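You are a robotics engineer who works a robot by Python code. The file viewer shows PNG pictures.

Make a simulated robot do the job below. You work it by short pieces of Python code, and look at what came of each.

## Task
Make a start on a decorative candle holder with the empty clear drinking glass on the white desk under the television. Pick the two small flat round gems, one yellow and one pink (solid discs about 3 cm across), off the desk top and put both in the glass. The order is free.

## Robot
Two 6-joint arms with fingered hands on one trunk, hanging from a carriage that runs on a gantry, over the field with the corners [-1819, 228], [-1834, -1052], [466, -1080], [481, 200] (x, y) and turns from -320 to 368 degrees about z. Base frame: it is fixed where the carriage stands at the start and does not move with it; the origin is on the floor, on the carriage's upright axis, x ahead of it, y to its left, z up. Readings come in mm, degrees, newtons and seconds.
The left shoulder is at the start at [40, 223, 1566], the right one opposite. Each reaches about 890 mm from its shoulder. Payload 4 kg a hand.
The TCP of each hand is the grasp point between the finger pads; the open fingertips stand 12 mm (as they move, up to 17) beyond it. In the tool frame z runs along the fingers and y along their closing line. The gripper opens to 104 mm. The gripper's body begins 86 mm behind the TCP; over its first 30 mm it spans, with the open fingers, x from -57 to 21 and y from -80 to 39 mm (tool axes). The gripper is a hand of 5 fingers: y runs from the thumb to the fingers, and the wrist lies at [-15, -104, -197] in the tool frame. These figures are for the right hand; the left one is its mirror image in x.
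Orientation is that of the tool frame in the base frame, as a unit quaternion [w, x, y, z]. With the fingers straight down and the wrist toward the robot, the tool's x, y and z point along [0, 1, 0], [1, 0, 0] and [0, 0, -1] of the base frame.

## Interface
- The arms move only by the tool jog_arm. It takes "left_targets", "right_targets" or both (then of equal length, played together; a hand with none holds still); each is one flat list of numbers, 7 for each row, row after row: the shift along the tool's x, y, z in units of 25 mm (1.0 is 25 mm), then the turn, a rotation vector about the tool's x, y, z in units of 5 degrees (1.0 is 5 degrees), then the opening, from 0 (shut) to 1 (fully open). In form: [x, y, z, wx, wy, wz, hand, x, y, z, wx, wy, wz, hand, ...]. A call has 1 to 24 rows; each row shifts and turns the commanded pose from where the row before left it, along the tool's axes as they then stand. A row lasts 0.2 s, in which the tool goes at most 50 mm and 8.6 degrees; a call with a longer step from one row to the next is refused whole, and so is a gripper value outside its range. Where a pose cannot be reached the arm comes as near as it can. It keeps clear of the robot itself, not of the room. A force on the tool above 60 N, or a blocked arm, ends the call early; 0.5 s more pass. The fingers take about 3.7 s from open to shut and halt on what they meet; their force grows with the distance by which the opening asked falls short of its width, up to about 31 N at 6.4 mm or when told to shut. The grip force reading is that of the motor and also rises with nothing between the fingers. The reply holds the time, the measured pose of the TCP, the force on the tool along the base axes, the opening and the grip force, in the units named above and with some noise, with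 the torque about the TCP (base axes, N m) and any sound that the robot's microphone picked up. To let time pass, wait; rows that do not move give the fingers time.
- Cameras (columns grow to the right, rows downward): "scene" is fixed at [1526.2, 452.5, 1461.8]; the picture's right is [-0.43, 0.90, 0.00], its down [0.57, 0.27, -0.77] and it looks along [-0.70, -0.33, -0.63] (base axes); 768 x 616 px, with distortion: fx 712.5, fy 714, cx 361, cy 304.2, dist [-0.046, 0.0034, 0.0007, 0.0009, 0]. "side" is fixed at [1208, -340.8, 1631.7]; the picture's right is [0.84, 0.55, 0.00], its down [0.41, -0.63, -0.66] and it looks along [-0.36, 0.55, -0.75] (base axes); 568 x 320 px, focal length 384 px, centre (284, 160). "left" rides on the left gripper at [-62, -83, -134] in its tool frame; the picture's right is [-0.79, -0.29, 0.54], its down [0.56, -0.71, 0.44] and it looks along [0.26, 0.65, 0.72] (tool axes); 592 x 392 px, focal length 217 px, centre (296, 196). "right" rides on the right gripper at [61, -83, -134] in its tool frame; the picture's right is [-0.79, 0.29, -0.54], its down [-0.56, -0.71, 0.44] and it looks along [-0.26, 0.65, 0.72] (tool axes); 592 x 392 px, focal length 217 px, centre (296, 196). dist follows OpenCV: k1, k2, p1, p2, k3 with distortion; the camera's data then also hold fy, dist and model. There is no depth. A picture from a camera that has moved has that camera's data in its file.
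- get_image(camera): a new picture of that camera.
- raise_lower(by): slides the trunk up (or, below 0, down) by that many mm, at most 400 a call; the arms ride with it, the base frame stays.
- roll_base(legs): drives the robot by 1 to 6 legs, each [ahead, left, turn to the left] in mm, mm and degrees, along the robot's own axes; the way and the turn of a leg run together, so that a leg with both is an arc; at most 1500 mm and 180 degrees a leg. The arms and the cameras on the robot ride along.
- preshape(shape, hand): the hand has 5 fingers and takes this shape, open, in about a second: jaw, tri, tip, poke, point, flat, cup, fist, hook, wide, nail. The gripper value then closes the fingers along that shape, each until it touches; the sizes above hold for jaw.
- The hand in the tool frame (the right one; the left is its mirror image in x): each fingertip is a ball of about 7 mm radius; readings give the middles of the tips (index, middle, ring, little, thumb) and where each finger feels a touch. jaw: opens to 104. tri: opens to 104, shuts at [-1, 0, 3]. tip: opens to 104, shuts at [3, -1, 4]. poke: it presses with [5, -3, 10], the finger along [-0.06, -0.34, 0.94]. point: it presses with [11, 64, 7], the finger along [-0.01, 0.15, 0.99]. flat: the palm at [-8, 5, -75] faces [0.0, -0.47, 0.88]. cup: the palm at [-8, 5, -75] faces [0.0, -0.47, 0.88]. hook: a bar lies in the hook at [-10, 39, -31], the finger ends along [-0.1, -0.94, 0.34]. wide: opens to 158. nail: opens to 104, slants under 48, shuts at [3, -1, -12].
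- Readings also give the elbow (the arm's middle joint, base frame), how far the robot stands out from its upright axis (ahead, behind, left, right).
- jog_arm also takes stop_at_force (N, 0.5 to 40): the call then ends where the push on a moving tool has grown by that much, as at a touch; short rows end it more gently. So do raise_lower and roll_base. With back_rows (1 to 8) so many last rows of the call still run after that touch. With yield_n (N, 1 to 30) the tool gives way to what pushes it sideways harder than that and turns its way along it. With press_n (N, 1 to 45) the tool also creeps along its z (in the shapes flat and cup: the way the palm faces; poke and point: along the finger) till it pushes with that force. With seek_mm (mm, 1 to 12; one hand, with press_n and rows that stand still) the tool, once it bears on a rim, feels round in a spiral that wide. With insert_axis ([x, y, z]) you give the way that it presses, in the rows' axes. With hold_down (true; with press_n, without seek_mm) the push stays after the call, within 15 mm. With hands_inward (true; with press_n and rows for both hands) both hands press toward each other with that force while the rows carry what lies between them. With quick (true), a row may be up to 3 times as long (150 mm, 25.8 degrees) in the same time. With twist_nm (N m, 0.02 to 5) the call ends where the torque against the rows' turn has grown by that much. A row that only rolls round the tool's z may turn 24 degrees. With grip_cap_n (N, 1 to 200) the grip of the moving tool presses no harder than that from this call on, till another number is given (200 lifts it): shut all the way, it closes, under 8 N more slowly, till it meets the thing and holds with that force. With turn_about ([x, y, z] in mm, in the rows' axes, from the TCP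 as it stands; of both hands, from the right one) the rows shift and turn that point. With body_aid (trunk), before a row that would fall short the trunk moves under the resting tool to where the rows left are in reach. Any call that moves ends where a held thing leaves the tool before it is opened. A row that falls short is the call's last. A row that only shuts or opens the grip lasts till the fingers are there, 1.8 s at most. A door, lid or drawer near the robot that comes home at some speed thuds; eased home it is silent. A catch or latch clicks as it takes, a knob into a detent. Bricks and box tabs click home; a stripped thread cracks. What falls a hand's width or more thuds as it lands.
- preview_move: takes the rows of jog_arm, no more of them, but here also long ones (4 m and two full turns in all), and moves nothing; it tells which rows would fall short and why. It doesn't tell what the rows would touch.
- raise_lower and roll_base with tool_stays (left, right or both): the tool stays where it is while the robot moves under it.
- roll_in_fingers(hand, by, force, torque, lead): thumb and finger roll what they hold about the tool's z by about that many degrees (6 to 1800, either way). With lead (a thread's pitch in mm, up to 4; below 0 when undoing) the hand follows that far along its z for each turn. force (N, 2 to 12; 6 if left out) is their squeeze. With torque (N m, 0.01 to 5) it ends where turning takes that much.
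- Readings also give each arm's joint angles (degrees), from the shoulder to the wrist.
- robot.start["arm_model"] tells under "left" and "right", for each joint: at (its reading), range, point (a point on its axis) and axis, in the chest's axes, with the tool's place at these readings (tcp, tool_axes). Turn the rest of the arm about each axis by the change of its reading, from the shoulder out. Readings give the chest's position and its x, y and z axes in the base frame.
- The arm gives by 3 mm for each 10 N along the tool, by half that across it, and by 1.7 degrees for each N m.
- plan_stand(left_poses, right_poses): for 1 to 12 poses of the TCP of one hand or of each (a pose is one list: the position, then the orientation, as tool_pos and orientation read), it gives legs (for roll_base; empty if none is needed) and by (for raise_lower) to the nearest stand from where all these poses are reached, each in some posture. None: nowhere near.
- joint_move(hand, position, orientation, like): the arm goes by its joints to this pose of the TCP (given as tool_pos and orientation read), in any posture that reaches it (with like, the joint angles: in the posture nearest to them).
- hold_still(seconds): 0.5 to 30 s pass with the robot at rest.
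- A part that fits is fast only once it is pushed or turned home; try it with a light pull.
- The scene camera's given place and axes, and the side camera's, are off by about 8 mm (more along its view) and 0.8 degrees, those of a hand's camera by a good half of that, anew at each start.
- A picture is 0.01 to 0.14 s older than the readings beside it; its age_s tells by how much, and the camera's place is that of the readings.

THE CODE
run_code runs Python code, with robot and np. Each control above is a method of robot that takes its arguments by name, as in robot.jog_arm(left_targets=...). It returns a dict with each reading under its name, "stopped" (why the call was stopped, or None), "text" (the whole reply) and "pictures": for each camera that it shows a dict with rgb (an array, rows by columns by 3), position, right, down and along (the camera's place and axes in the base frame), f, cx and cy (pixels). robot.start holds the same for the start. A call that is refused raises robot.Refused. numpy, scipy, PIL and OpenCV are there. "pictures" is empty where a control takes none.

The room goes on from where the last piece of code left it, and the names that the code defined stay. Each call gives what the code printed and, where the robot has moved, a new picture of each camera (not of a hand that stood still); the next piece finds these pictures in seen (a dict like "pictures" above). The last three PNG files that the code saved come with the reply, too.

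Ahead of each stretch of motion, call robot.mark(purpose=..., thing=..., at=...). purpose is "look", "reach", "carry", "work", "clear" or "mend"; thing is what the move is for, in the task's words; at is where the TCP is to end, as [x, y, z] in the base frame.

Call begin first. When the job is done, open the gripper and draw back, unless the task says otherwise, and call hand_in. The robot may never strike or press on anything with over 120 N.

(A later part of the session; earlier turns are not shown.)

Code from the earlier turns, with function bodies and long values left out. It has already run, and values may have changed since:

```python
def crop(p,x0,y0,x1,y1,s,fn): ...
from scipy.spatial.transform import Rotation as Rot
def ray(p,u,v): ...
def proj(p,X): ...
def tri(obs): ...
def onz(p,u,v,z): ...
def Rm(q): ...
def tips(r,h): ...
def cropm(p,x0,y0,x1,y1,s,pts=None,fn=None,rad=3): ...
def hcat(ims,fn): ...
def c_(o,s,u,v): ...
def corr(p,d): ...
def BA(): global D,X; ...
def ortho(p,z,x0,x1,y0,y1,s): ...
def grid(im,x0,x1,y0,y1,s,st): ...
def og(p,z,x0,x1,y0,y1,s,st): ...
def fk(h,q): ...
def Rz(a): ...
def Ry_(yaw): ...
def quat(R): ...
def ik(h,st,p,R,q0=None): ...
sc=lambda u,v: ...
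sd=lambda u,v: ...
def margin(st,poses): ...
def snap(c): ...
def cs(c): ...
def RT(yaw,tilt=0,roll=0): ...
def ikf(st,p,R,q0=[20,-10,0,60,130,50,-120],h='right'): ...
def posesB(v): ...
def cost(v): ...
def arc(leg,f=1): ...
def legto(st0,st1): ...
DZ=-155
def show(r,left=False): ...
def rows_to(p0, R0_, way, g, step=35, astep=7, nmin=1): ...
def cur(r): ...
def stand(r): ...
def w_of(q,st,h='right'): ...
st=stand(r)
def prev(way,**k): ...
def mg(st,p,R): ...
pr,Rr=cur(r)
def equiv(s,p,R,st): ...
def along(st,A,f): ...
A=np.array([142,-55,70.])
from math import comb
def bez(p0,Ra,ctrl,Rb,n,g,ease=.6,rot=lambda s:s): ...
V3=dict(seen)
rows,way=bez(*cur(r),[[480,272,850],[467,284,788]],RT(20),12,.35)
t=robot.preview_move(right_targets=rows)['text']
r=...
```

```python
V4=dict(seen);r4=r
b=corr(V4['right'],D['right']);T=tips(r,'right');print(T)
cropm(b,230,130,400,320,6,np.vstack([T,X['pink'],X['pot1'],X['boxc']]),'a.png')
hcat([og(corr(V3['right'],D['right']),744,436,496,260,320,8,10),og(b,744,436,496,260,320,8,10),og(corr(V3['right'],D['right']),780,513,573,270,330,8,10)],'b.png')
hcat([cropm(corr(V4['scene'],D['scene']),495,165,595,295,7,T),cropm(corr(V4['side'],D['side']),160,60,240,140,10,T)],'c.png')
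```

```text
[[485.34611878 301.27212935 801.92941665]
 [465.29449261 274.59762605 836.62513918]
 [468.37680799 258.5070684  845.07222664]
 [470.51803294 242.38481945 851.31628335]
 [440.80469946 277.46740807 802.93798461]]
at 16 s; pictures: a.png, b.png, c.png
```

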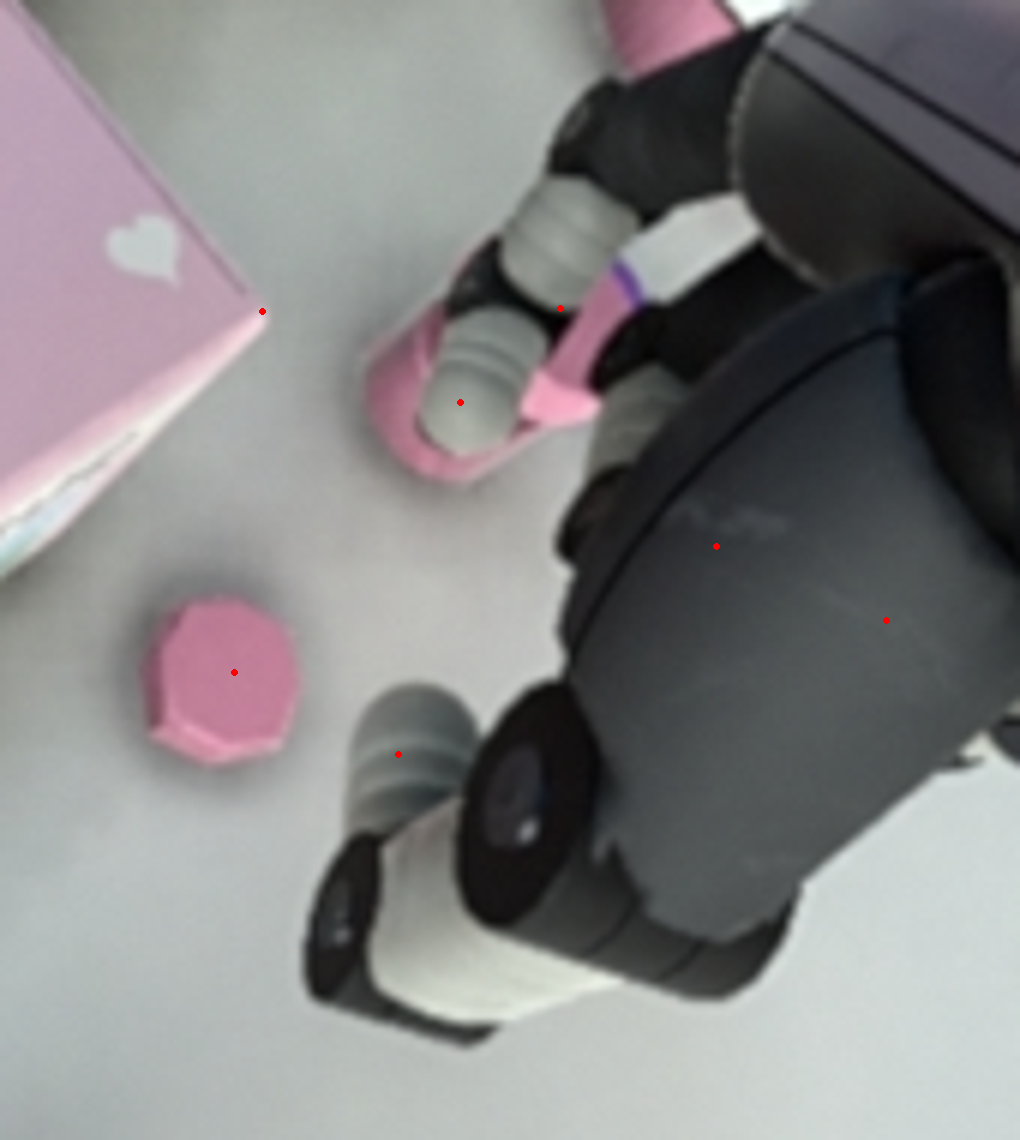

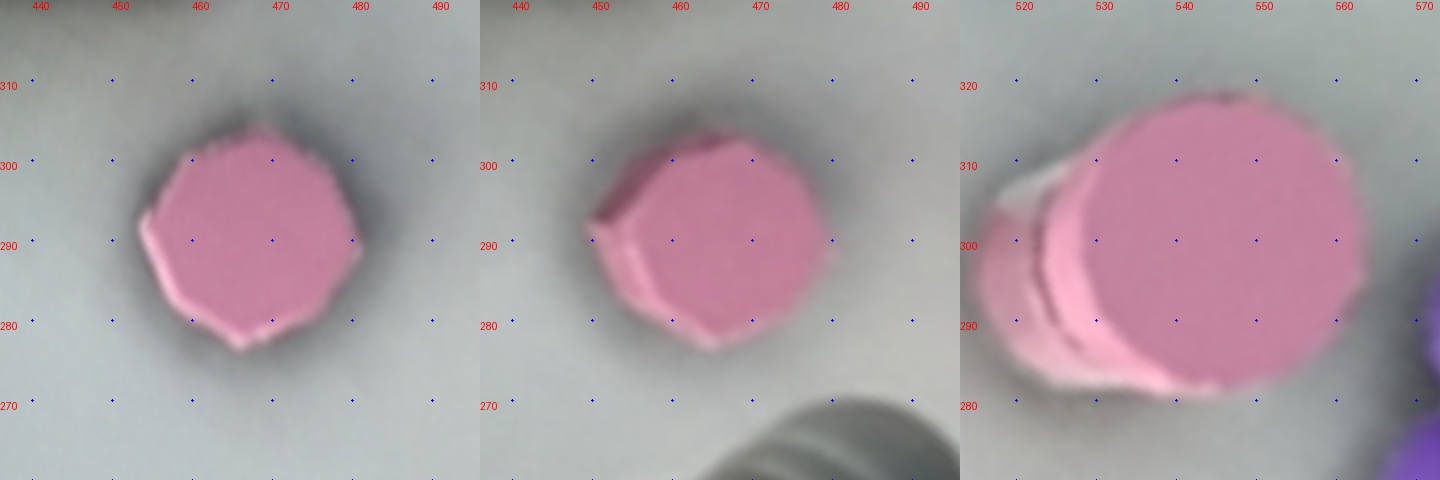

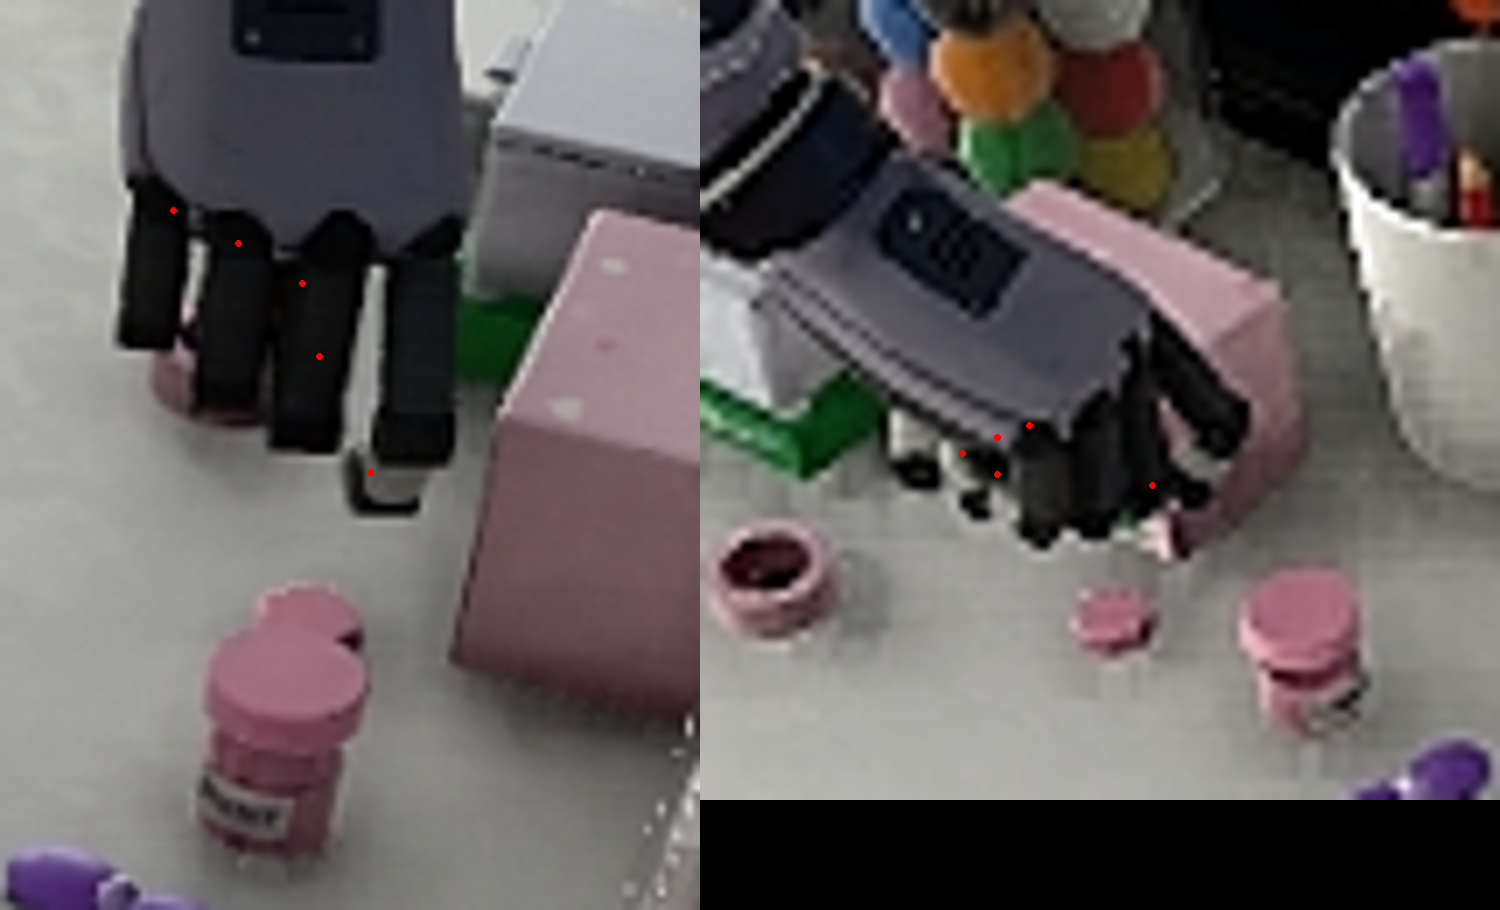

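```python
a_,b_=corr(V4['scene'],D['scene']),corr(V4['side'],D['side']);pt,Rt=cur(r)
for n,u,v in [('idxPIP',(413,437),(525,425)),('idxDIP',(385,490),(490,488))]:
    x,e=tri([(a_,*c_((495,165),7,*u)),(b_,*c_((160,60),10,*v))]);print(n,(Rt.T@(x-pt)).round(),e)
tgt=np.array([466.5,290.3,734.5])-RT(20)@[4,-.7,0];print(tgt)
rows,way=bez(*cur(r),[[tgt[0],tgt[1],775],tgt],RT(20),8,.35)
t=robot.preview_move(right_targets=rows)['text'];print(t)
if t.startswith('every'):
    robot.mark(purpose='reach',thing='pink gem',at=[float(v) for v in tgt])
    r=robot.jog_arm(right_targets=rows,stop_at_force=4);show(r)
    b=cs('right');cropm(b,230,130,400,320,5,tips(r,'right'),'a.png')
    hcat([cropm(cs('scene'),495,185,595,305,6,tips(r,'right')),cropm(cs('side'),160,70,240,150,9,tips(r,'right'))],'c.png')
```

```text
idxPIP [ 11.  52. -40.] [0.1, 0.1]
idxDIP [  9.  36. -14.] [1.2, 1.2]
[468.52586541 286.78064362 734.5       ]
every row is in reach
right fingertips at the last pose, as now bent (base frame): [[489.0, 301.0, 745.0], [469.0, 274.0, 780.0], [472.0, 258.0, 788.0], [474.0, 242.0, 795.0], [445.0, 277.0, 746.0]]
stopped None
time_s 18.4
right_tool_pos [469.2, 286.8, 732.5]
right_orientation [-0.003, 0.573, 0.82, 0.0]
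right_ft_force [0.2, 0.4, 0.5]
right_gripper_width 36.6
right_grip_force 0.1
right_fingertips [[8.0, 24.3, -12.2], [-10.3, -3.6, -46.9], [-26.5, -6.2, -55.3], [-42.4, -9.7, -61.5], [0.9, -25.7, -13.3]]
right_joint angles [0.5, -6.6, 0.0, 75.0, 138.8, 55.8, -113.8]
robot x, y, heading [140.0, -55.6, 69.6]
chest position [142.3, -57.0, 1412.1]
* right joints allow a turn about the tool's z of [70.0, -30.0]
at 18 s; pictures: scene, right, side, a.png, c.png
```

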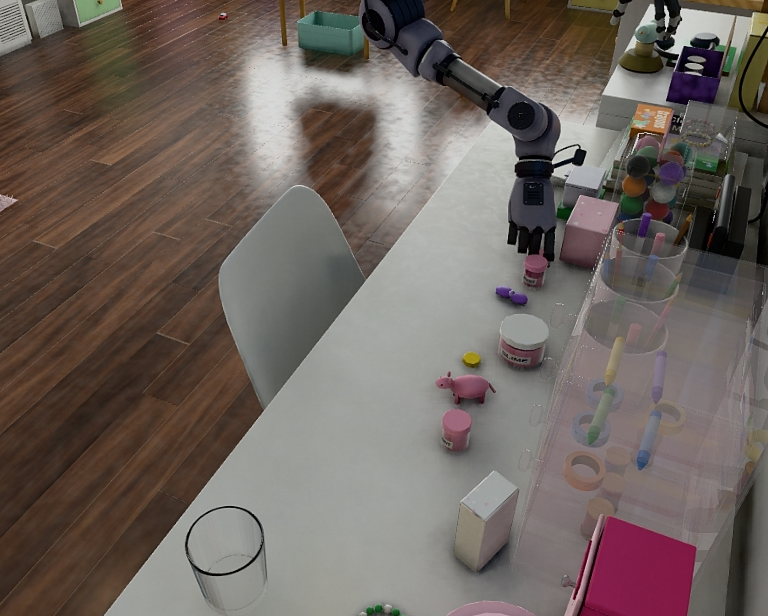

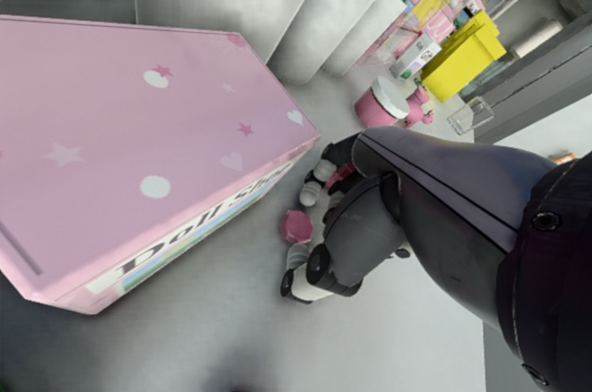

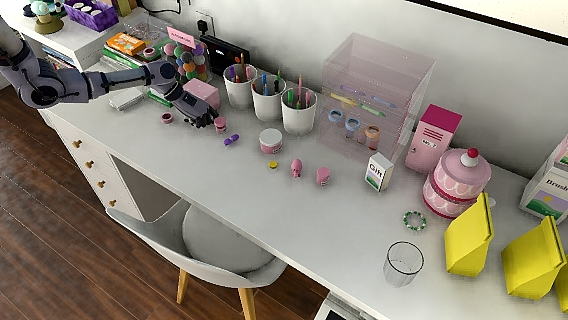

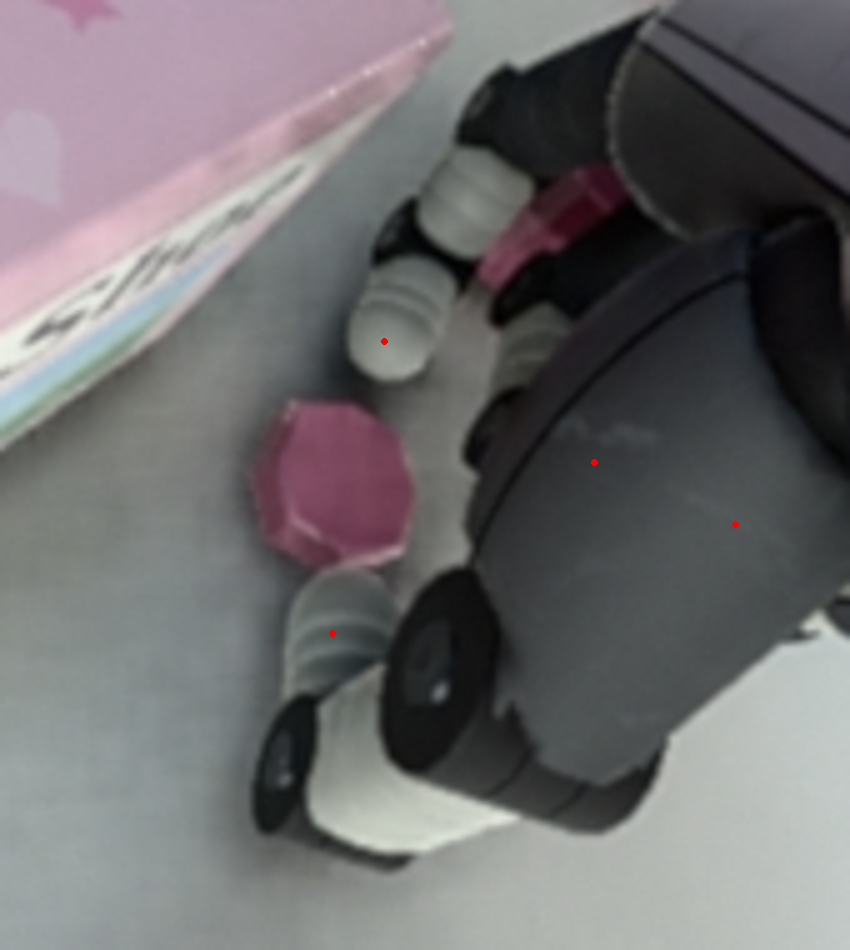

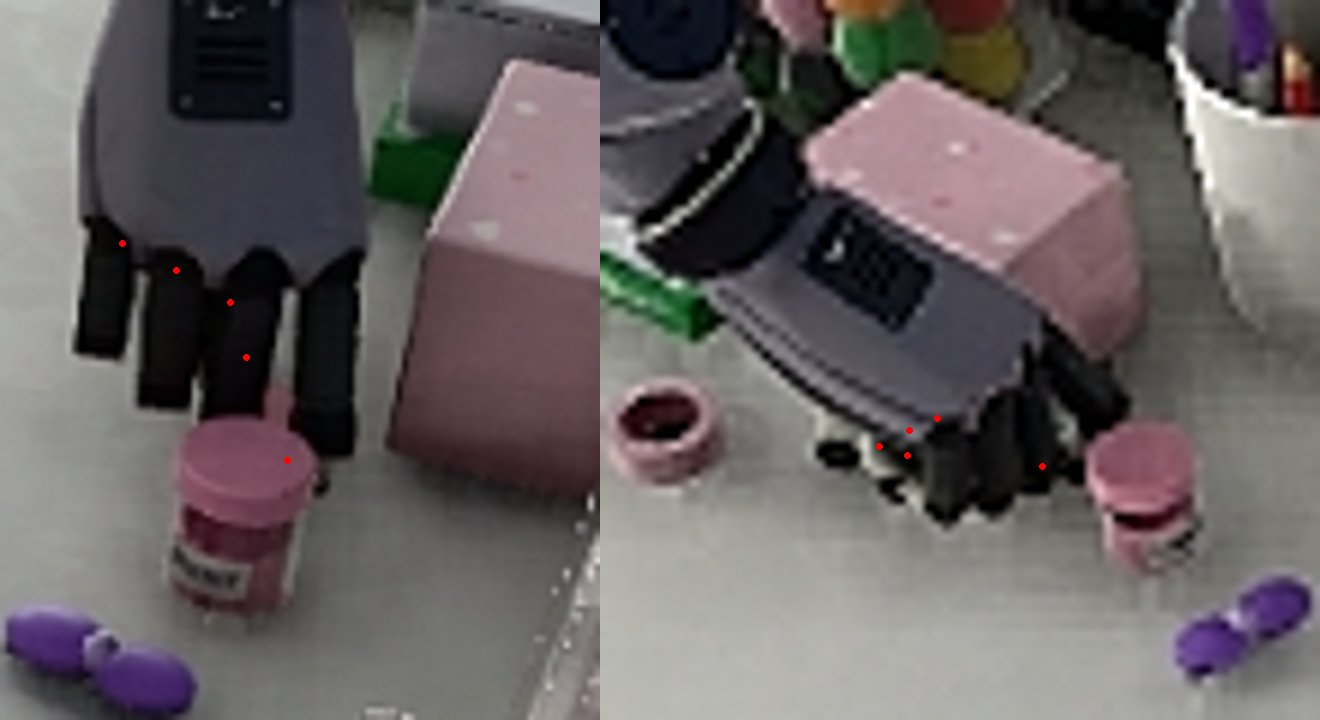

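```python
pt,Rt=cur(r);g=onz(b,300,226,744);gt=Rt.T@(g-pt);print(g,gt)
dx=float(np.clip(gt[0]-4.4,-1.2,1.2))
robot.mark(purpose='reach',thing='pink gem',at=[469,287.5,729])
r=robot.jog_arm(right_targets=[dx/50,0,0,0,0,0,.35]*2+[0,0,0,0,0,0,.35]*2,press_n=3);show(r)
if r['stopped'] is None and r['right_tool_pos'][2]>722:
    r=robot.jog_arm(right_targets=[0,0,0,0,0,0,0]*3,press_n=3,grip_cap_n=5);show(r)
b=cs('right');cropm(b,230,130,400,320,5,tips(r,'right'),'a.png');
```

```text
[465.7 291.  744. ] [  5.20378061  -1.88203206 -11.4681569 ]
stopped None
time_s 19.4
right_tool_pos [469.0, 285.9, 729.0]
right_orientation [-0.003, 0.573, 0.82, 0.0]
right_ft_force [0.2, 0.0, 2.1]
right_gripper_width 36.6
right_grip_force 0.1
right_fingertips [[8.0, 24.3, -12.2], [-10.3, -3.6, -46.9], [-26.5, -6.2, -55.3], [-42.4, -9.7, -61.5], [0.9, -25.7, -13.3]]
right_joint angles [0.9, -6.7, 0.0, 73.9, 138.4, 55.2, -113.1]
robot x, y, heading [140.0, -55.7, 69.6]
chest position [142.5, -57.1, 1412.2]
* left_mean force [0.12, 0.16, -0.27]
* right_mean force [0.34, -0.1, 1.15]
* right_touch [[12.0, 18.7, -5.7], None, None, None, None]
* right joints allow a turn about the tool's z of [70.0, -30.0]
stopped None
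time_s 21.4
right_tool_pos [469.7, 286.8, 729.1]
right_orientation [-0.003, 0.573, 0.82, 0.0]
right_ft_force [0.3, 0.8, 3.5]
right_gripper_width 21.4
right_grip_force 5.0
right_fingertips [[6.2, 15.2, -11.6], [-9.7, -4.3, -54.2], [-26.1, -6.4, -63.3], [-42.1, -9.7, -66.9], [1.3, -20.0, -13.7]]
right_joint angles [1.0, -6.6, 0.0, 73.6, 138.4, 55.1, -113.0]
robot x, y, heading [140.0, -55.6, 69.6]
chest position [142.5, -57.0, 1412.2]
* left_mean force [0.1, 0.04, 0.08]
* right_mean force [0.1, 0.58, 1.89]
* right_touch [[6.6, 11.6, -10.1], None, None, None, [1.3, -14.4, -13.1]]
* right joints allow a turn about the tool's z of [70.0, -30.0]
at 21 s; pictures: scene, right, side, a.png
```

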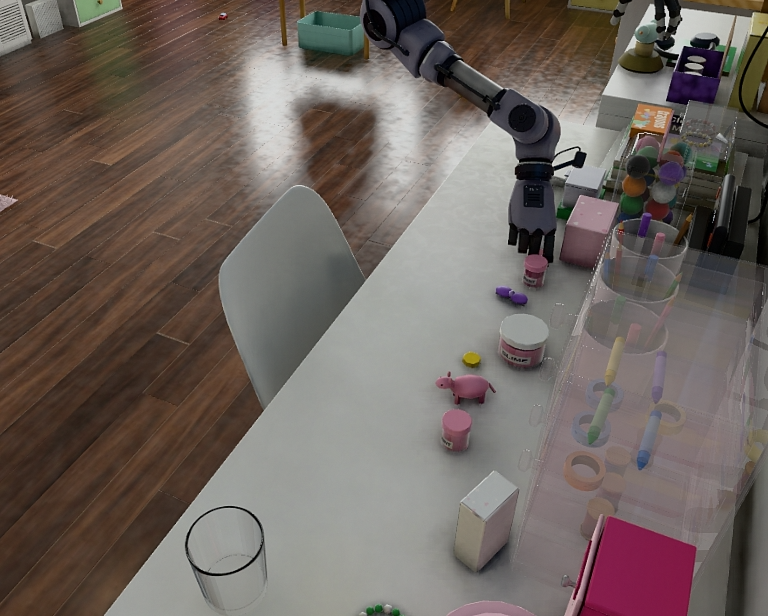

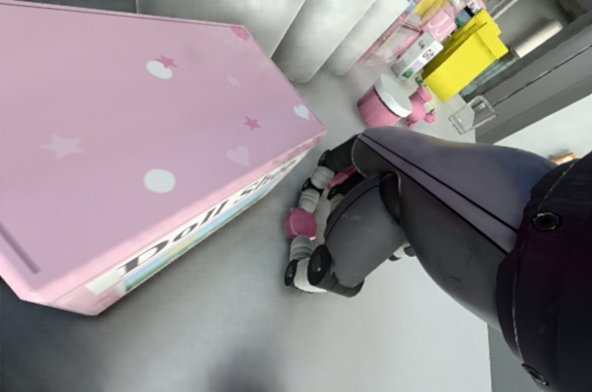

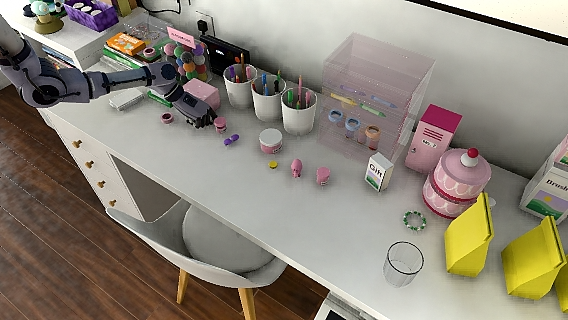

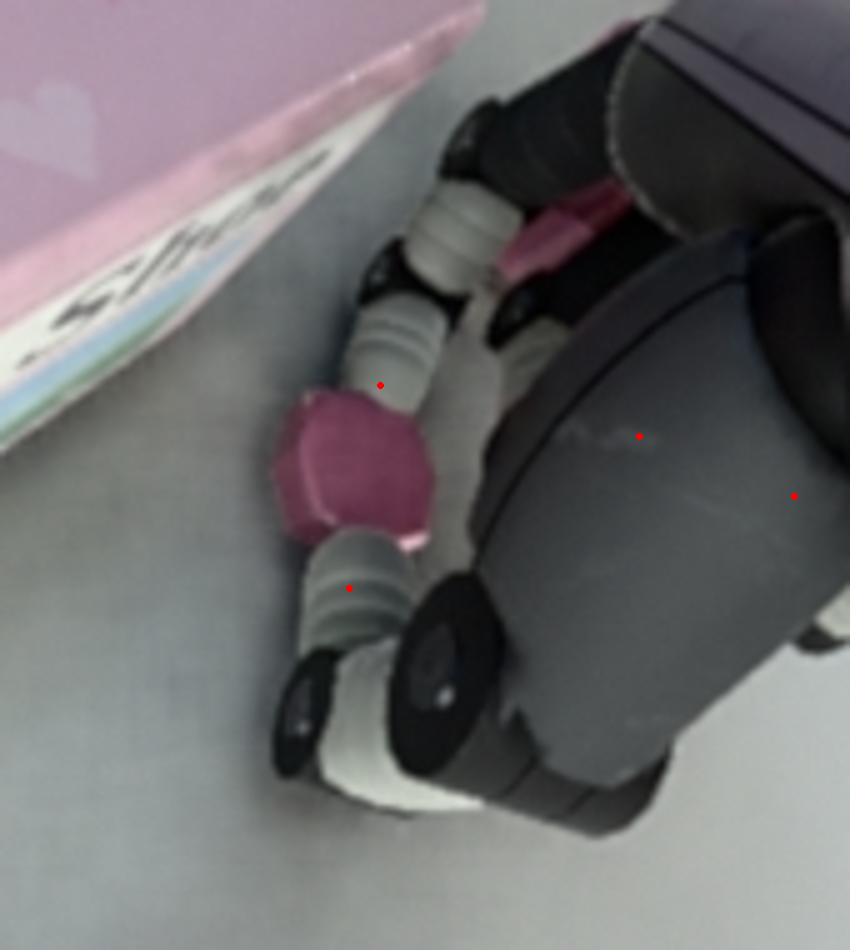

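```python
st=stand(r);print(st)
GL=np.array([1214,145.5,822.])
def gp(yaw,z): return np.array([*(GL-RT(yaw)@[4,-1.5,0])[:2],z])
out=[]
for hd in (50,56,62,68):
  for y in (-60,-30,0,30):
    for yw in (-30,-40,-50):
        G=(474,y,hd,DZ)
        qa,ea=ikf(G,gp(yw,820),RT(yw));qb,eb=ikf(G,gp(yw,855),RT(yw))
        out.append((round(min((qa[3]-18)/3-ea,164-qb[4]),1),G,yw,qa.round(),qb.round()))
for hd in (50,56,62,68):
    for o in sorted([o for o in out if o[1][2]==hd],key=lambda o:-o[0])[:3]:print(*o)
for Y in [(474,0,72),(450,0,66),(430,0,62),(400,-10,58),(380,-20,56),(445,-60,70)]:
    print(Y,[ikf((*Y,DZ),[771,263,z],RT(20))[0].round() for z in (729,790,850)])
```

```text
(142.5, -57.0, np.float64(69.76919828545277), -154.29999999999995)
-0.1 (474, 30, 50, -155) -30 [  35.   21.    0.   36.  160.   60. -103.] [  31.   23.    0.   49.  164.   69. -106.]
-0.4 (474, 30, 50, -155) -40 [ 46.  20.   0.  17. 153.  58. -90.] [ 36.  21.   0.  42. 160.  73. -97.]
-1.4 (474, 0, 50, -155) -30 [ 48.  18.   0.  15. 152.  52. -97.] [  36.   20.    0.   42.  160.   67. -104.]
0.6 (474, -30, 56, -155) -30 [ 42.  22.   0.  24. 158.  58. -97.] [  34.   24.    0.   43.  163.   69. -102.]
-0.0 (474, 0, 56, -155) -40 [ 40.  24.   0.  25. 159.  64. -90.] [ 33.  26.   0.  44. 164.  75. -94.]
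-1.4 (474, 30, 56, -155) -50 [ 41.  25.   0.  23. 160.  68. -83.] [ 33.  27.   0.  43. 165.  80. -87.]
-3.0 (474, -60, 62, -155) -30 [ 39.  26.   0.  26. 162.  60. -95.] [ 32.  28.   0.  44. 167.  71. -99.]
-4.0 (474, -30, 62, -155) -40 [ 38.  28.   0.  27. 163.  65. -88.] [ 31.  30.   0.  44. 168.  76. -91.]
-5.8 (474, 0, 62, -155) -50 [ 37.  29.   0.  26. 165.  70. -81.] [ 30.  32.   0.  43. 170.  81. -84.]
-8.2 (474, -60, 68, -155) -50 [ 44.  31.   0.  13. 163.  65. -77.] [ 36.  33.   0.  33. 169.  78. -81.]
-8.3 (474, -60, 68, -155) -40 [ 36.  32.   0.  27. 167.  66. -86.] [ 29.  34.   0.  44. 172.  77. -88.]
-10.5 (474, -30, 68, -155) -50 [ 35.  33.   0.  26. 169.  71. -80.] [ 28.  36.   0.  43. 174.  82. -81.]
(474, 0, 72) [array([ -14.,   -7.,    0.,   89.,  138.,   55., -112.]), array([ -18.,   -8.,    0.,  103.,  141.,   63., -121.]), array([ -20.,  -10.,    0.,  115.,  143.,   70., -128.])]
(450, 0, 66) [array([ -11.,   -7.,    0.,   85.,  139.,   52., -118.]), array([ -15.,   -8.,    0.,  100.,  143.,   60., -126.]), array([ -17.,  -10.,    0.,  112.,  144.,   68., -134.])]
(430, 0, 62) [array([  -8.,   -7.,    0.,   82.,  141.,   51., -122.]), array([ -12.,   -8.,    0.,   97.,  144.,   59., -130.]), array([ -14.,  -10.,    0.,  109.,  146.,   67., -137.])]
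(400, -10, 58) [array([  -2.,   -7.,    0.,   76.,  142.,   49., -125.]), array([  -6.,   -8.,    0.,   92.,  146.,   57., -134.]), array([  -8.,   -9.,    0.,  104.,  148.,   66., -140.])]
(380, -20, 56) [array([   2.,   -6.,    0.,   72.,  143.,   47., -126.]), array([  -2.,   -7.,    0.,   87.,  147.,   57., -135.]), array([  -4.,   -9.,    0.,  100.,  149.,   65., -142.])]
(445, -60, 70) [array([  -2.,   -6.,    0.,   78.,  139.,   55., -114.]), array([  -6.,   -7.,    0.,   93.,  142.,   64., -122.]), array([  -8.,   -8.,    0.,  105.,  144.,   72., -129.])]
at 21 s; pictures: none, as the robot has not moved
```

```python
GEM=np.array([4,-1.5,-10.5])
def gpose(R,h): return GL+[0,0,h]-R@GEM   # h: gem centre above the rim
for G in [(474,20,45,DZ),(474,10,50,DZ),(474,-10,54,DZ)]:
  for yw in (-15,-25):
    for tl,ro in ((0,0),(5,0),(5,5),(5,-5),(0,5)):
        R=RT(yw,tl,ro);qa,ea=ikf(G,gpose(R,10),R);qb,eb=ikf(G,gpose(R,45),R)
        print(G,yw,tl,ro,qa.round(),round(ea),qb.round(),'x-axis z',R[2,0].round(2))
```

```text
(474, 20, 45, -155) -15 0 0 [  38.   17.    0.   33.  161.   50. -118.] 0 [  33.   19.    0.   48.  165.   59. -122.] x-axis z 0.0
(474, 20, 45, -155) -15 5 0 [  35.   16.    0.   38.  154.   50. -114.] 0 [  31.   17.    0.   51.  159.   59. -118.] x-axis z 0.0
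(474, 20, 45, -155) -15 5 5 [  31.   17.    0.   43.  159.   48. -113.] 0 [  28.   19.    0.   54.  163.   55. -117.] x-axis z 0.09
(474, 20, 45, -155) -15 5 -5 [  40.   15.    0.   30.  149.   51. -113.] 0 [  34.   16.    0.   47.  154.   61. -120.] x-axis z -0.09
(474, 20, 45, -155) -15 0 5 [  34.   19.    0.   39.  166.   48. -118.] 0 [  30.   20.    0.   51.  169.   56. -121.] x-axis z 0.09
(474, 20, 45, -155) -25 0 0 [  46.   15.    0.   19.  152.   50. -105.] 0 [  37.   17.    0.   43.  159.   64. -112.] x-axis z 0.0
(474, 20, 45, -155) -25 5 0 [  42.   14.    0.   26.  146.   53. -101.] 0 [  35.   15.    0.   46.  153.   63. -108.] x-axis z 0.0
(474, 20, 45, -155) -25 5 5 [  36.   15.    0.   37.  151.   53. -102.] 0 [  31.   17.    0.   51.  156.   61. -107.] x-axis z 0.09
(474, 20, 45, -155) -25 5 -5 [  48.   13.    0.   17.  142.   53. -100.] 6 [  40.   14.    0.   38.  149.   65. -109.] x-axis z -0.09
(474, 20, 45, -155) -25 0 5 [  38.   17.    0.   34.  159.   52. -106.] 0 [  33.   18.    0.   48.  163.   61. -110.] x-axis z 0.09
(474, 10, 50, -155) -15 0 0 [  32.   22.    0.   40.  165.   54. -117.] 0 [  29.   24.    0.   52.  169.   62. -120.] x-axis z 0.0
(474, 10, 50, -155) -15 5 0 [  30.   21.    0.   44.  159.   54. -113.] 0 [  27.   22.    0.   55.  163.   61. -116.] x-axis z 0.0
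(474, 10, 50, -155) -15 5 5 [  27.   22.    0.   48.  163.   51. -111.] 0 [  24.   24.    0.   58.  166.   58. -114.] x-axis z 0.09
(474, 10, 50, -155) -15 5 -5 [  34.   19.    0.   39.  154.   56. -113.] 0 [  30.   21.    0.   52.  159.   64. -118.] x-axis z -0.09
(474, 10, 50, -155) -15 0 5 [  29.   23.    0.   44.  170.   51. -116.] 0 [  26.   25.    0.   55.  173.   59. -117.] x-axis z 0.09
(474, 10, 50, -155) -25 0 0 [  37.   20.    0.   34.  160.   57. -106.] 0 [  32.   22.    0.   48.  164.   67. -110.] x-axis z 0.0
(474, 10, 50, -155) -25 5 0 [  35.   19.    0.   37.  153.   58. -102.] 0 [  31.   20.    0.   51.  157.   67. -107.] x-axis z 0.0
(474, 10, 50, -155) -25 5 5 [  31.   20.    0.   43.  156.   56. -101.] 0 [  27.   21.    0.   55.  160.   64. -104.] x-axis z 0.09
(474, 10, 50, -155) -25 5 -5 [  43.   17.    0.   24.  147.   57. -101.] 0 [  35.   19.    0.   45.  154.   69. -109.] x-axis z -0.09
(474, 10, 50, -155) -25 0 5 [  32.   21.    0.   41.  163.   56. -105.] 0 [  28.   23.    0.   53.  167.   64. -108.] x-axis z 0.09
(474, -10, 54, -155) -15 0 0 [  30.   25.    0.   42.  167.   55. -115.] 0 [  27.   26.    0.   53.  171.   63. -117.] x-axis z 0.0
(474, -10, 54, -155) -15 5 0 [  28.   23.    0.   45.  161.   55. -110.] 0 [  25.   25.    0.   56.  164.   63. -113.] x-axis z 0.0
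(474, -10, 54, -155) -15 5 5 [  25.   24.    0.   49.  164.   52. -108.] 0 [  22.   27.    0.   59.  168.   59. -111.] x-axis z 0.09
(474, -10, 54, -155) -15 5 -5 [  32.   22.    0.   40.  156.   58. -112.] 0 [  28.   24.    0.   53.  161.   66. -115.] x-axis z -0.09
(474, -10, 54, -155) -15 0 5 [  27.   26.    0.   46.  171.   52. -113.] 0 [  24.   28.    0.   56.  175.   60. -114.] x-axis z 0.09
(474, -10, 54, -155) -25 0 0 [  35.   23.    0.   36.  162.   59. -105.] 0 [  31.   25.    0.   49.  166.   68. -108.] x-axis z 0.0
(474, -10, 54, -155) -25 5 0 [  34.   21.    0.   38.  155.   60. -101.] 0 [  29.   23.    0.   51.  159.   68. -105.] x-axis z 0.0
(474, -10, 54, -155) -25 5 5 [ 29.  22.   0.  44. 158.  58. -99.] 0 [  26.   24.    0.   56.  162.   65. -102.] x-axis z 0.09
(474, -10, 54, -155) -25 5 -5 [  40.   20.    0.   27.  150.   60. -101.] 0 [  33.   22.    0.   46.  156.   70. -107.] x-axis z -0.09
(474, -10, 54, -155) -25 0 5 [  30.   24.    0.   42.  165.   57. -103.] 0 [  27.   26.    0.   54.  169.   65. -105.] x-axis z 0.09
at 21 s; pictures: none, as the robot has not moved
```

```python
def lift_rows(r,ctrl,Rb,n):
    p,R=cur(r);up=[*(R.T@[0,0,8]/25),0,0,0,0]
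    rows,way=bez(p+[0,0,32],R,ctrl,Rb,n,0,ease=.5,rot=lambda s:s*s)
    return [float(x) for x in up*4]+rows,way
rows,way=lift_rows(r,[[468,280,830],[490,255,850],[560,235,850]],RT(12),9)
print(np.array([w[0] for w in way]).round())
t=robot.preview_move(right_targets=rows)['text'];print(t)
if t.startswith('every'):
    robot.mark(purpose='carry',thing='pink gem',at=[1210,143,822])
    r=robot.jog_arm(right_targets=rows);show(r)
    b=cs('right');cropm(b,230,130,400,320,4,None,'a.png')
```

```text
[[470. 285. 773.]
 [471. 283. 789.]
 [474. 278. 807.]
 [483. 270. 825.]
 [497. 260. 839.]
 [516. 251. 846.]
 [533. 244. 849.]
 [549. 238. 850.]
 [560. 235. 850.]]
every row is in reach
right fingertips at the last pose, as now bent (base frame): [[573.0, 244.0, 861.0], [558.0, 223.0, 904.0], [558.0, 207.0, 912.0], [558.0, 191.0, 916.0], [540.0, 231.0, 863.0]]
stopped None
time_s 24.4
right_tool_pos [558.9, 232.9, 849.4]
right_orientation [-0.001, 0.632, 0.775, 0.0]
right_ft_force [-0.2, -0.3, 0.9]
right_gripper_width 20.8
right_grip_force 5.5
right_fingertips [[6.2, 15.2, -11.6], [-10.4, -3.0, -56.4], [-27.5, -5.4, -65.2], [-42.9, -8.0, -68.8], [1.3, -20.0, -13.7]]
right_joint angles [-5.9, 7.7, 0.0, 103.5, 155.7, 78.7, -119.1]
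robot x, y, heading [140.0, -55.6, 69.6]
chest position [142.2, -57.1, 1412.1]
* right_touch [[6.0, 10.2, -11.8], None, None, None, [1.1, -13.5, -14.3]]
* right joints allow a turn about the tool's z of [70.0, -10.0]
at 24 s; pictures: scene, right, side, a.png
```

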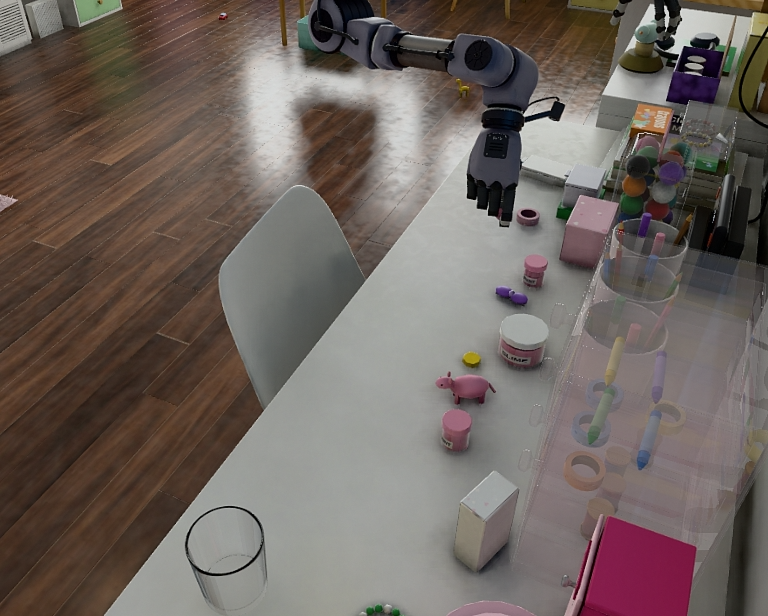

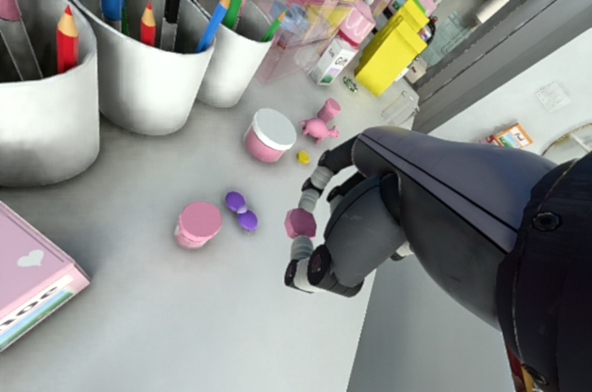

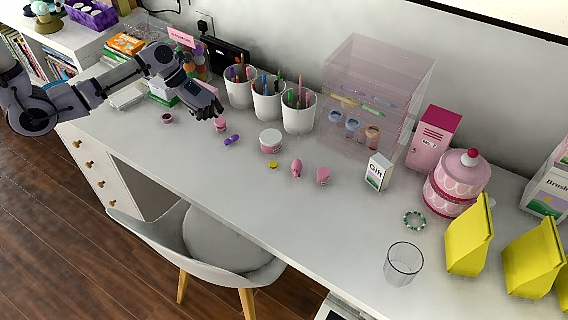

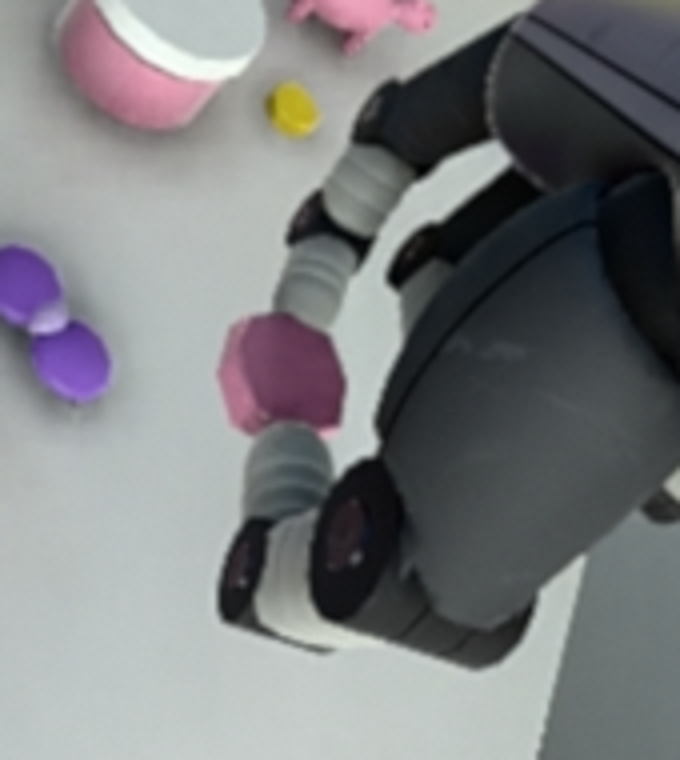

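```python
V5=dict(seen)
G=np.array([472,-5,53.]);st=stand(r)
leg=legto(np.array(st[:3]),G);print(leg)
robot.mark(purpose='carry',thing='pink gem',at=[1210,143,822])
r=robot.roll_base(legs=[leg]);show(r,True)
```

```text
[204.41542271973395, -265.5108400863185, -16.769198285452774]
stopped None
time_s 26.9
right_tool_pos [955.7, 148.8, 850.7]
right_orientation [0.0, 0.736, 0.677, -0.001]
right_ft_force [-0.9, 0.3, 0.9]
right_gripper_width 19.8
right_grip_force 5.2
right_fingertips [[7.0, 14.0, -11.6], [-10.4, -3.0, -56.4], [-27.5, -5.4, -65.2], [-42.9, -8.0, -68.8], [-0.4, -20.8, -12.3]]
right_joint angles [-5.9, 7.7, 0.0, 103.4, 155.7, 78.7, -119.1]
robot x, y, heading [473.8, -7.2, 53.2]
chest position [474.0, -9.8, 1412.6]
left_tool_pos [367.1, 426.3, 978.5]
left_joint angles [-46.1, 43.5, 0.0, 137.1, 7.4, -51.4, 36.9]
left_elbow [34.4, 172.3, 1220.9]
left_ft_force [-0.3, 0.2, -0.1]
* right_touch [[5.8, 9.5, -11.3], None, None, None, [0.7, -14.8, -12.3]]
at 27 s; pictures: scene, right, left, side
```

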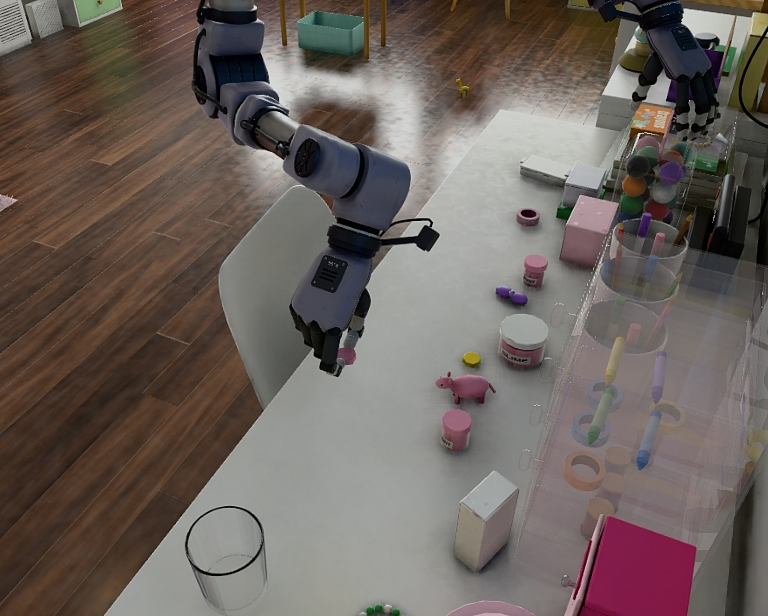

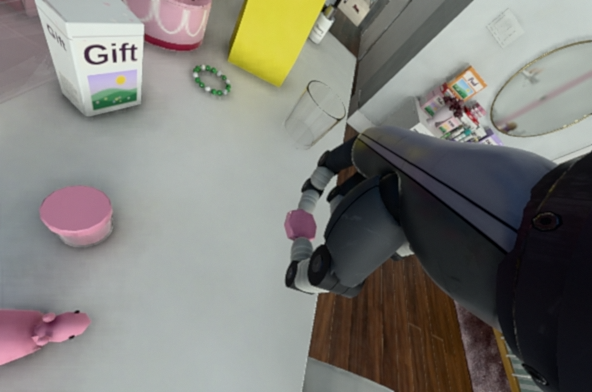

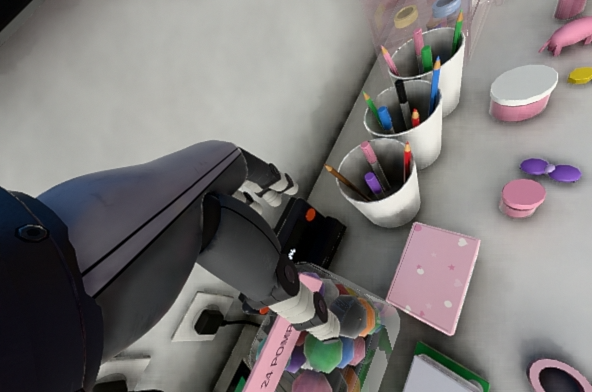

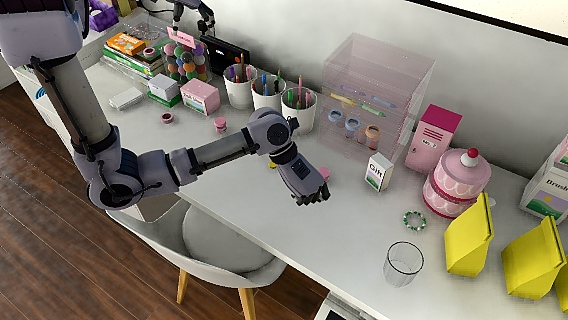

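```python
V6=dict(seen)
circ=lambda c,rad,n=24: np.array([[c[0]+rad*np.cos(a),c[1]+rad*np.sin(a),c[2]] for a in np.linspace(0,2*np.pi,n,endpoint=False)])
b=corr(V6['right'],D['right'])
pt,Rt=cur(r)
hcat([cropm(b,270,65,370,165,7,np.vstack([circ(GL,39),circ([GL[0],GL[1],734.5],35)]),rad=2),cropm(corr(V6['scene'],D['scene']),290,290,390,390,7,np.vstack([tips(r,'right'),pt+Rt@GEM]),rad=2)],'a.png')
RG=RT(-22,5)
rows,way=bez(*cur(r),[[1130,146,868],gpose(RG,34)],RG,12,0)
print(np.array([w[0] for w in way]).round())
print(robot.preview_move(right_targets=rows+rows_to(*way[-1],[(gpose(RG,5),RG)],0))['text'])
```

```text
[[ 967.  149.  852.]
 [ 985.  148.  853.]
 [1006.  148.  855.]
 [1031.  147.  857.]
 [1058.  147.  858.]
 [1086.  146.  858.]
 [1114.  145.  858.]
 [1141.  144.  857.]
 [1165.  143.  855.]
 [1186.  142.  852.]
 [1203.  142.  848.]
 [1215.  141.  846.]]
every row is in reach
right fingertips at the last pose, as now bent (base frame): [[1229.0, 142.0, 829.0], [1203.0, 134.0, 872.0], [1194.0, 119.0, 880.0], [1185.0, 105.0, 884.0], [1194.0, 148.0, 827.0]]
at 27 s; pictures: scene, side, a.png
```

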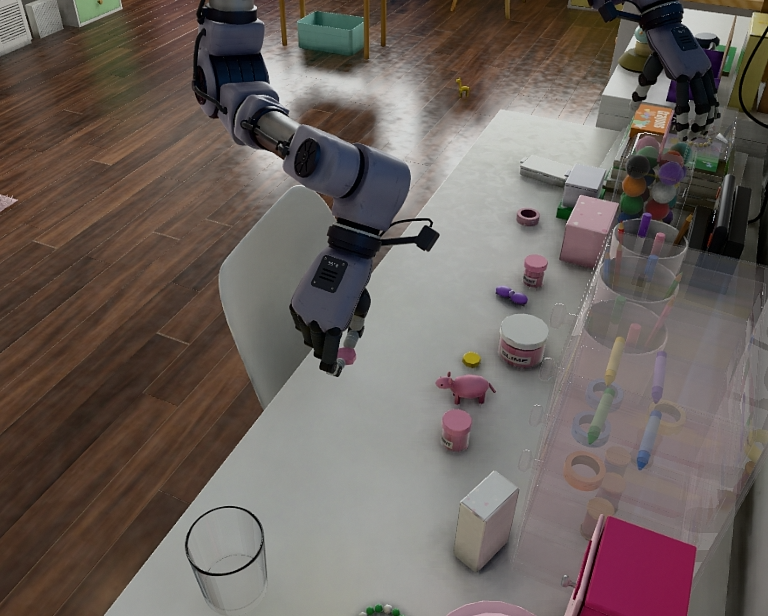

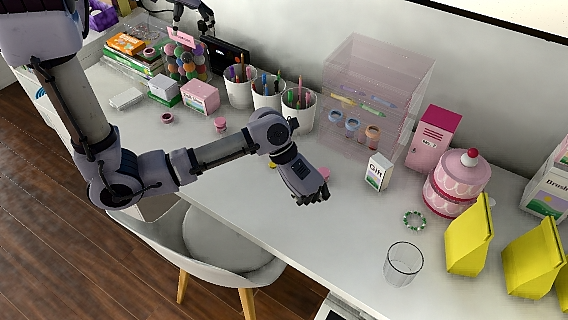

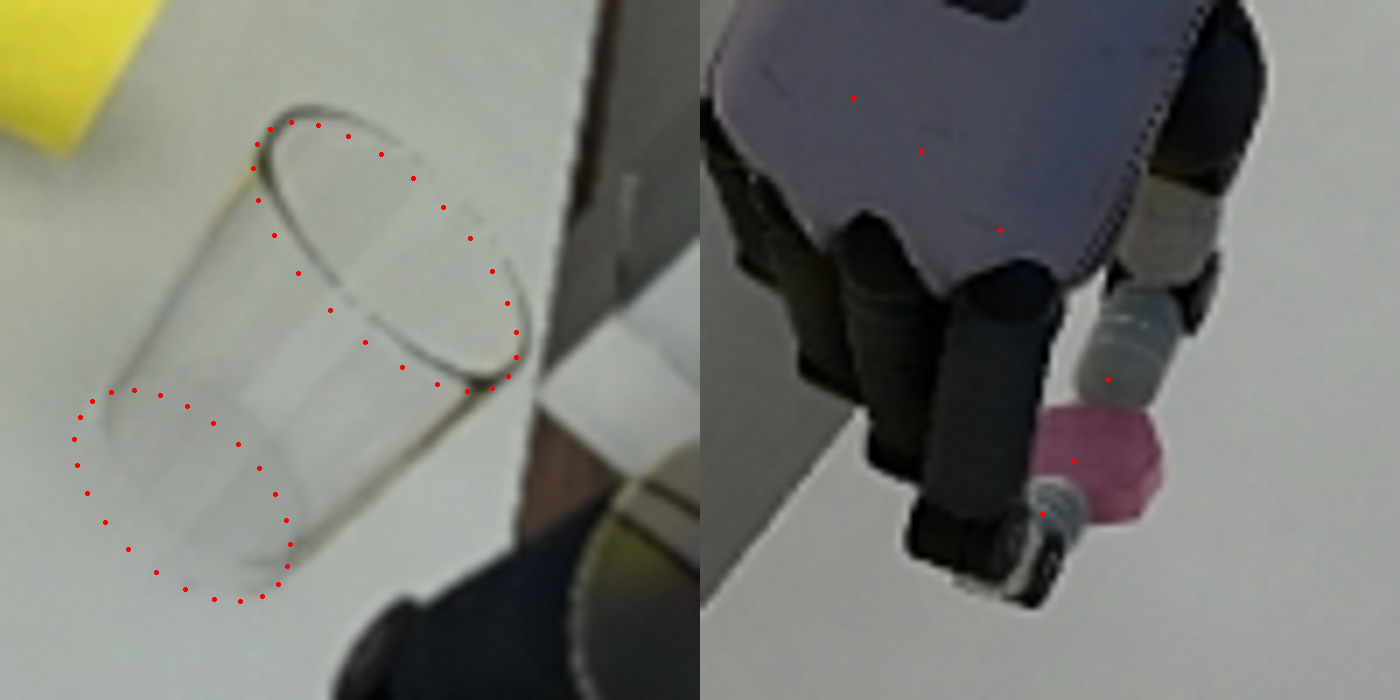

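```python
r6=r
robot.mark(purpose='carry',thing='pink gem',at=[1215,141,846])
r=robot.jog_arm(right_targets=rows);show(r)
V7={c:snap(c) for c in('scene','side','right')};r7=r
pt,Rt=cur(r);pts=np.vstack([tips(r,'right')[[0,4]],pt+Rt@GEM,circ(GL,39)])
cropm(corr(V7['right'],D['right']),210,130,390,320,6,pts,'a.png',2)
cropm(corr(V7['scene'],D['scene']),130,440,300,616,6,pts,'b.png',2)
cropm(corr(V7['side'],D['side']),360,205,450,295,10,pts,'c.png',2);
```

```text
stopped None
time_s 29.8
right_tool_pos [1215.8, 137.8, 844.5]
right_orientation [0.035, 0.828, 0.559, 0.026]
right_ft_force [-0.3, -0.6, 0.2]
right_gripper_width 19.8
right_grip_force 5.0
right_fingertips [[7.6, 14.8, -12.3], [-10.4, -3.0, -56.4], [-27.5, -5.4, -65.2], [-42.9, -8.0, -68.8], [0.9, -20.7, -12.4]]
right_joint angles [29.7, 22.2, 0.0, 48.4, 158.9, 63.2, -106.3]
robot x, y, heading [474.3, -7.2, 53.1]
chest position [474.1, -9.8, 1412.6]
* right_touch [[7.3, 9.7, -12.0], None, None, None, [1.7, -13.7, -12.9]]
* right joints allow a turn about the tool's z of [20.0, -10.0]
at 30 s; pictures: scene, right, side, a.png, b.png, c.png
```

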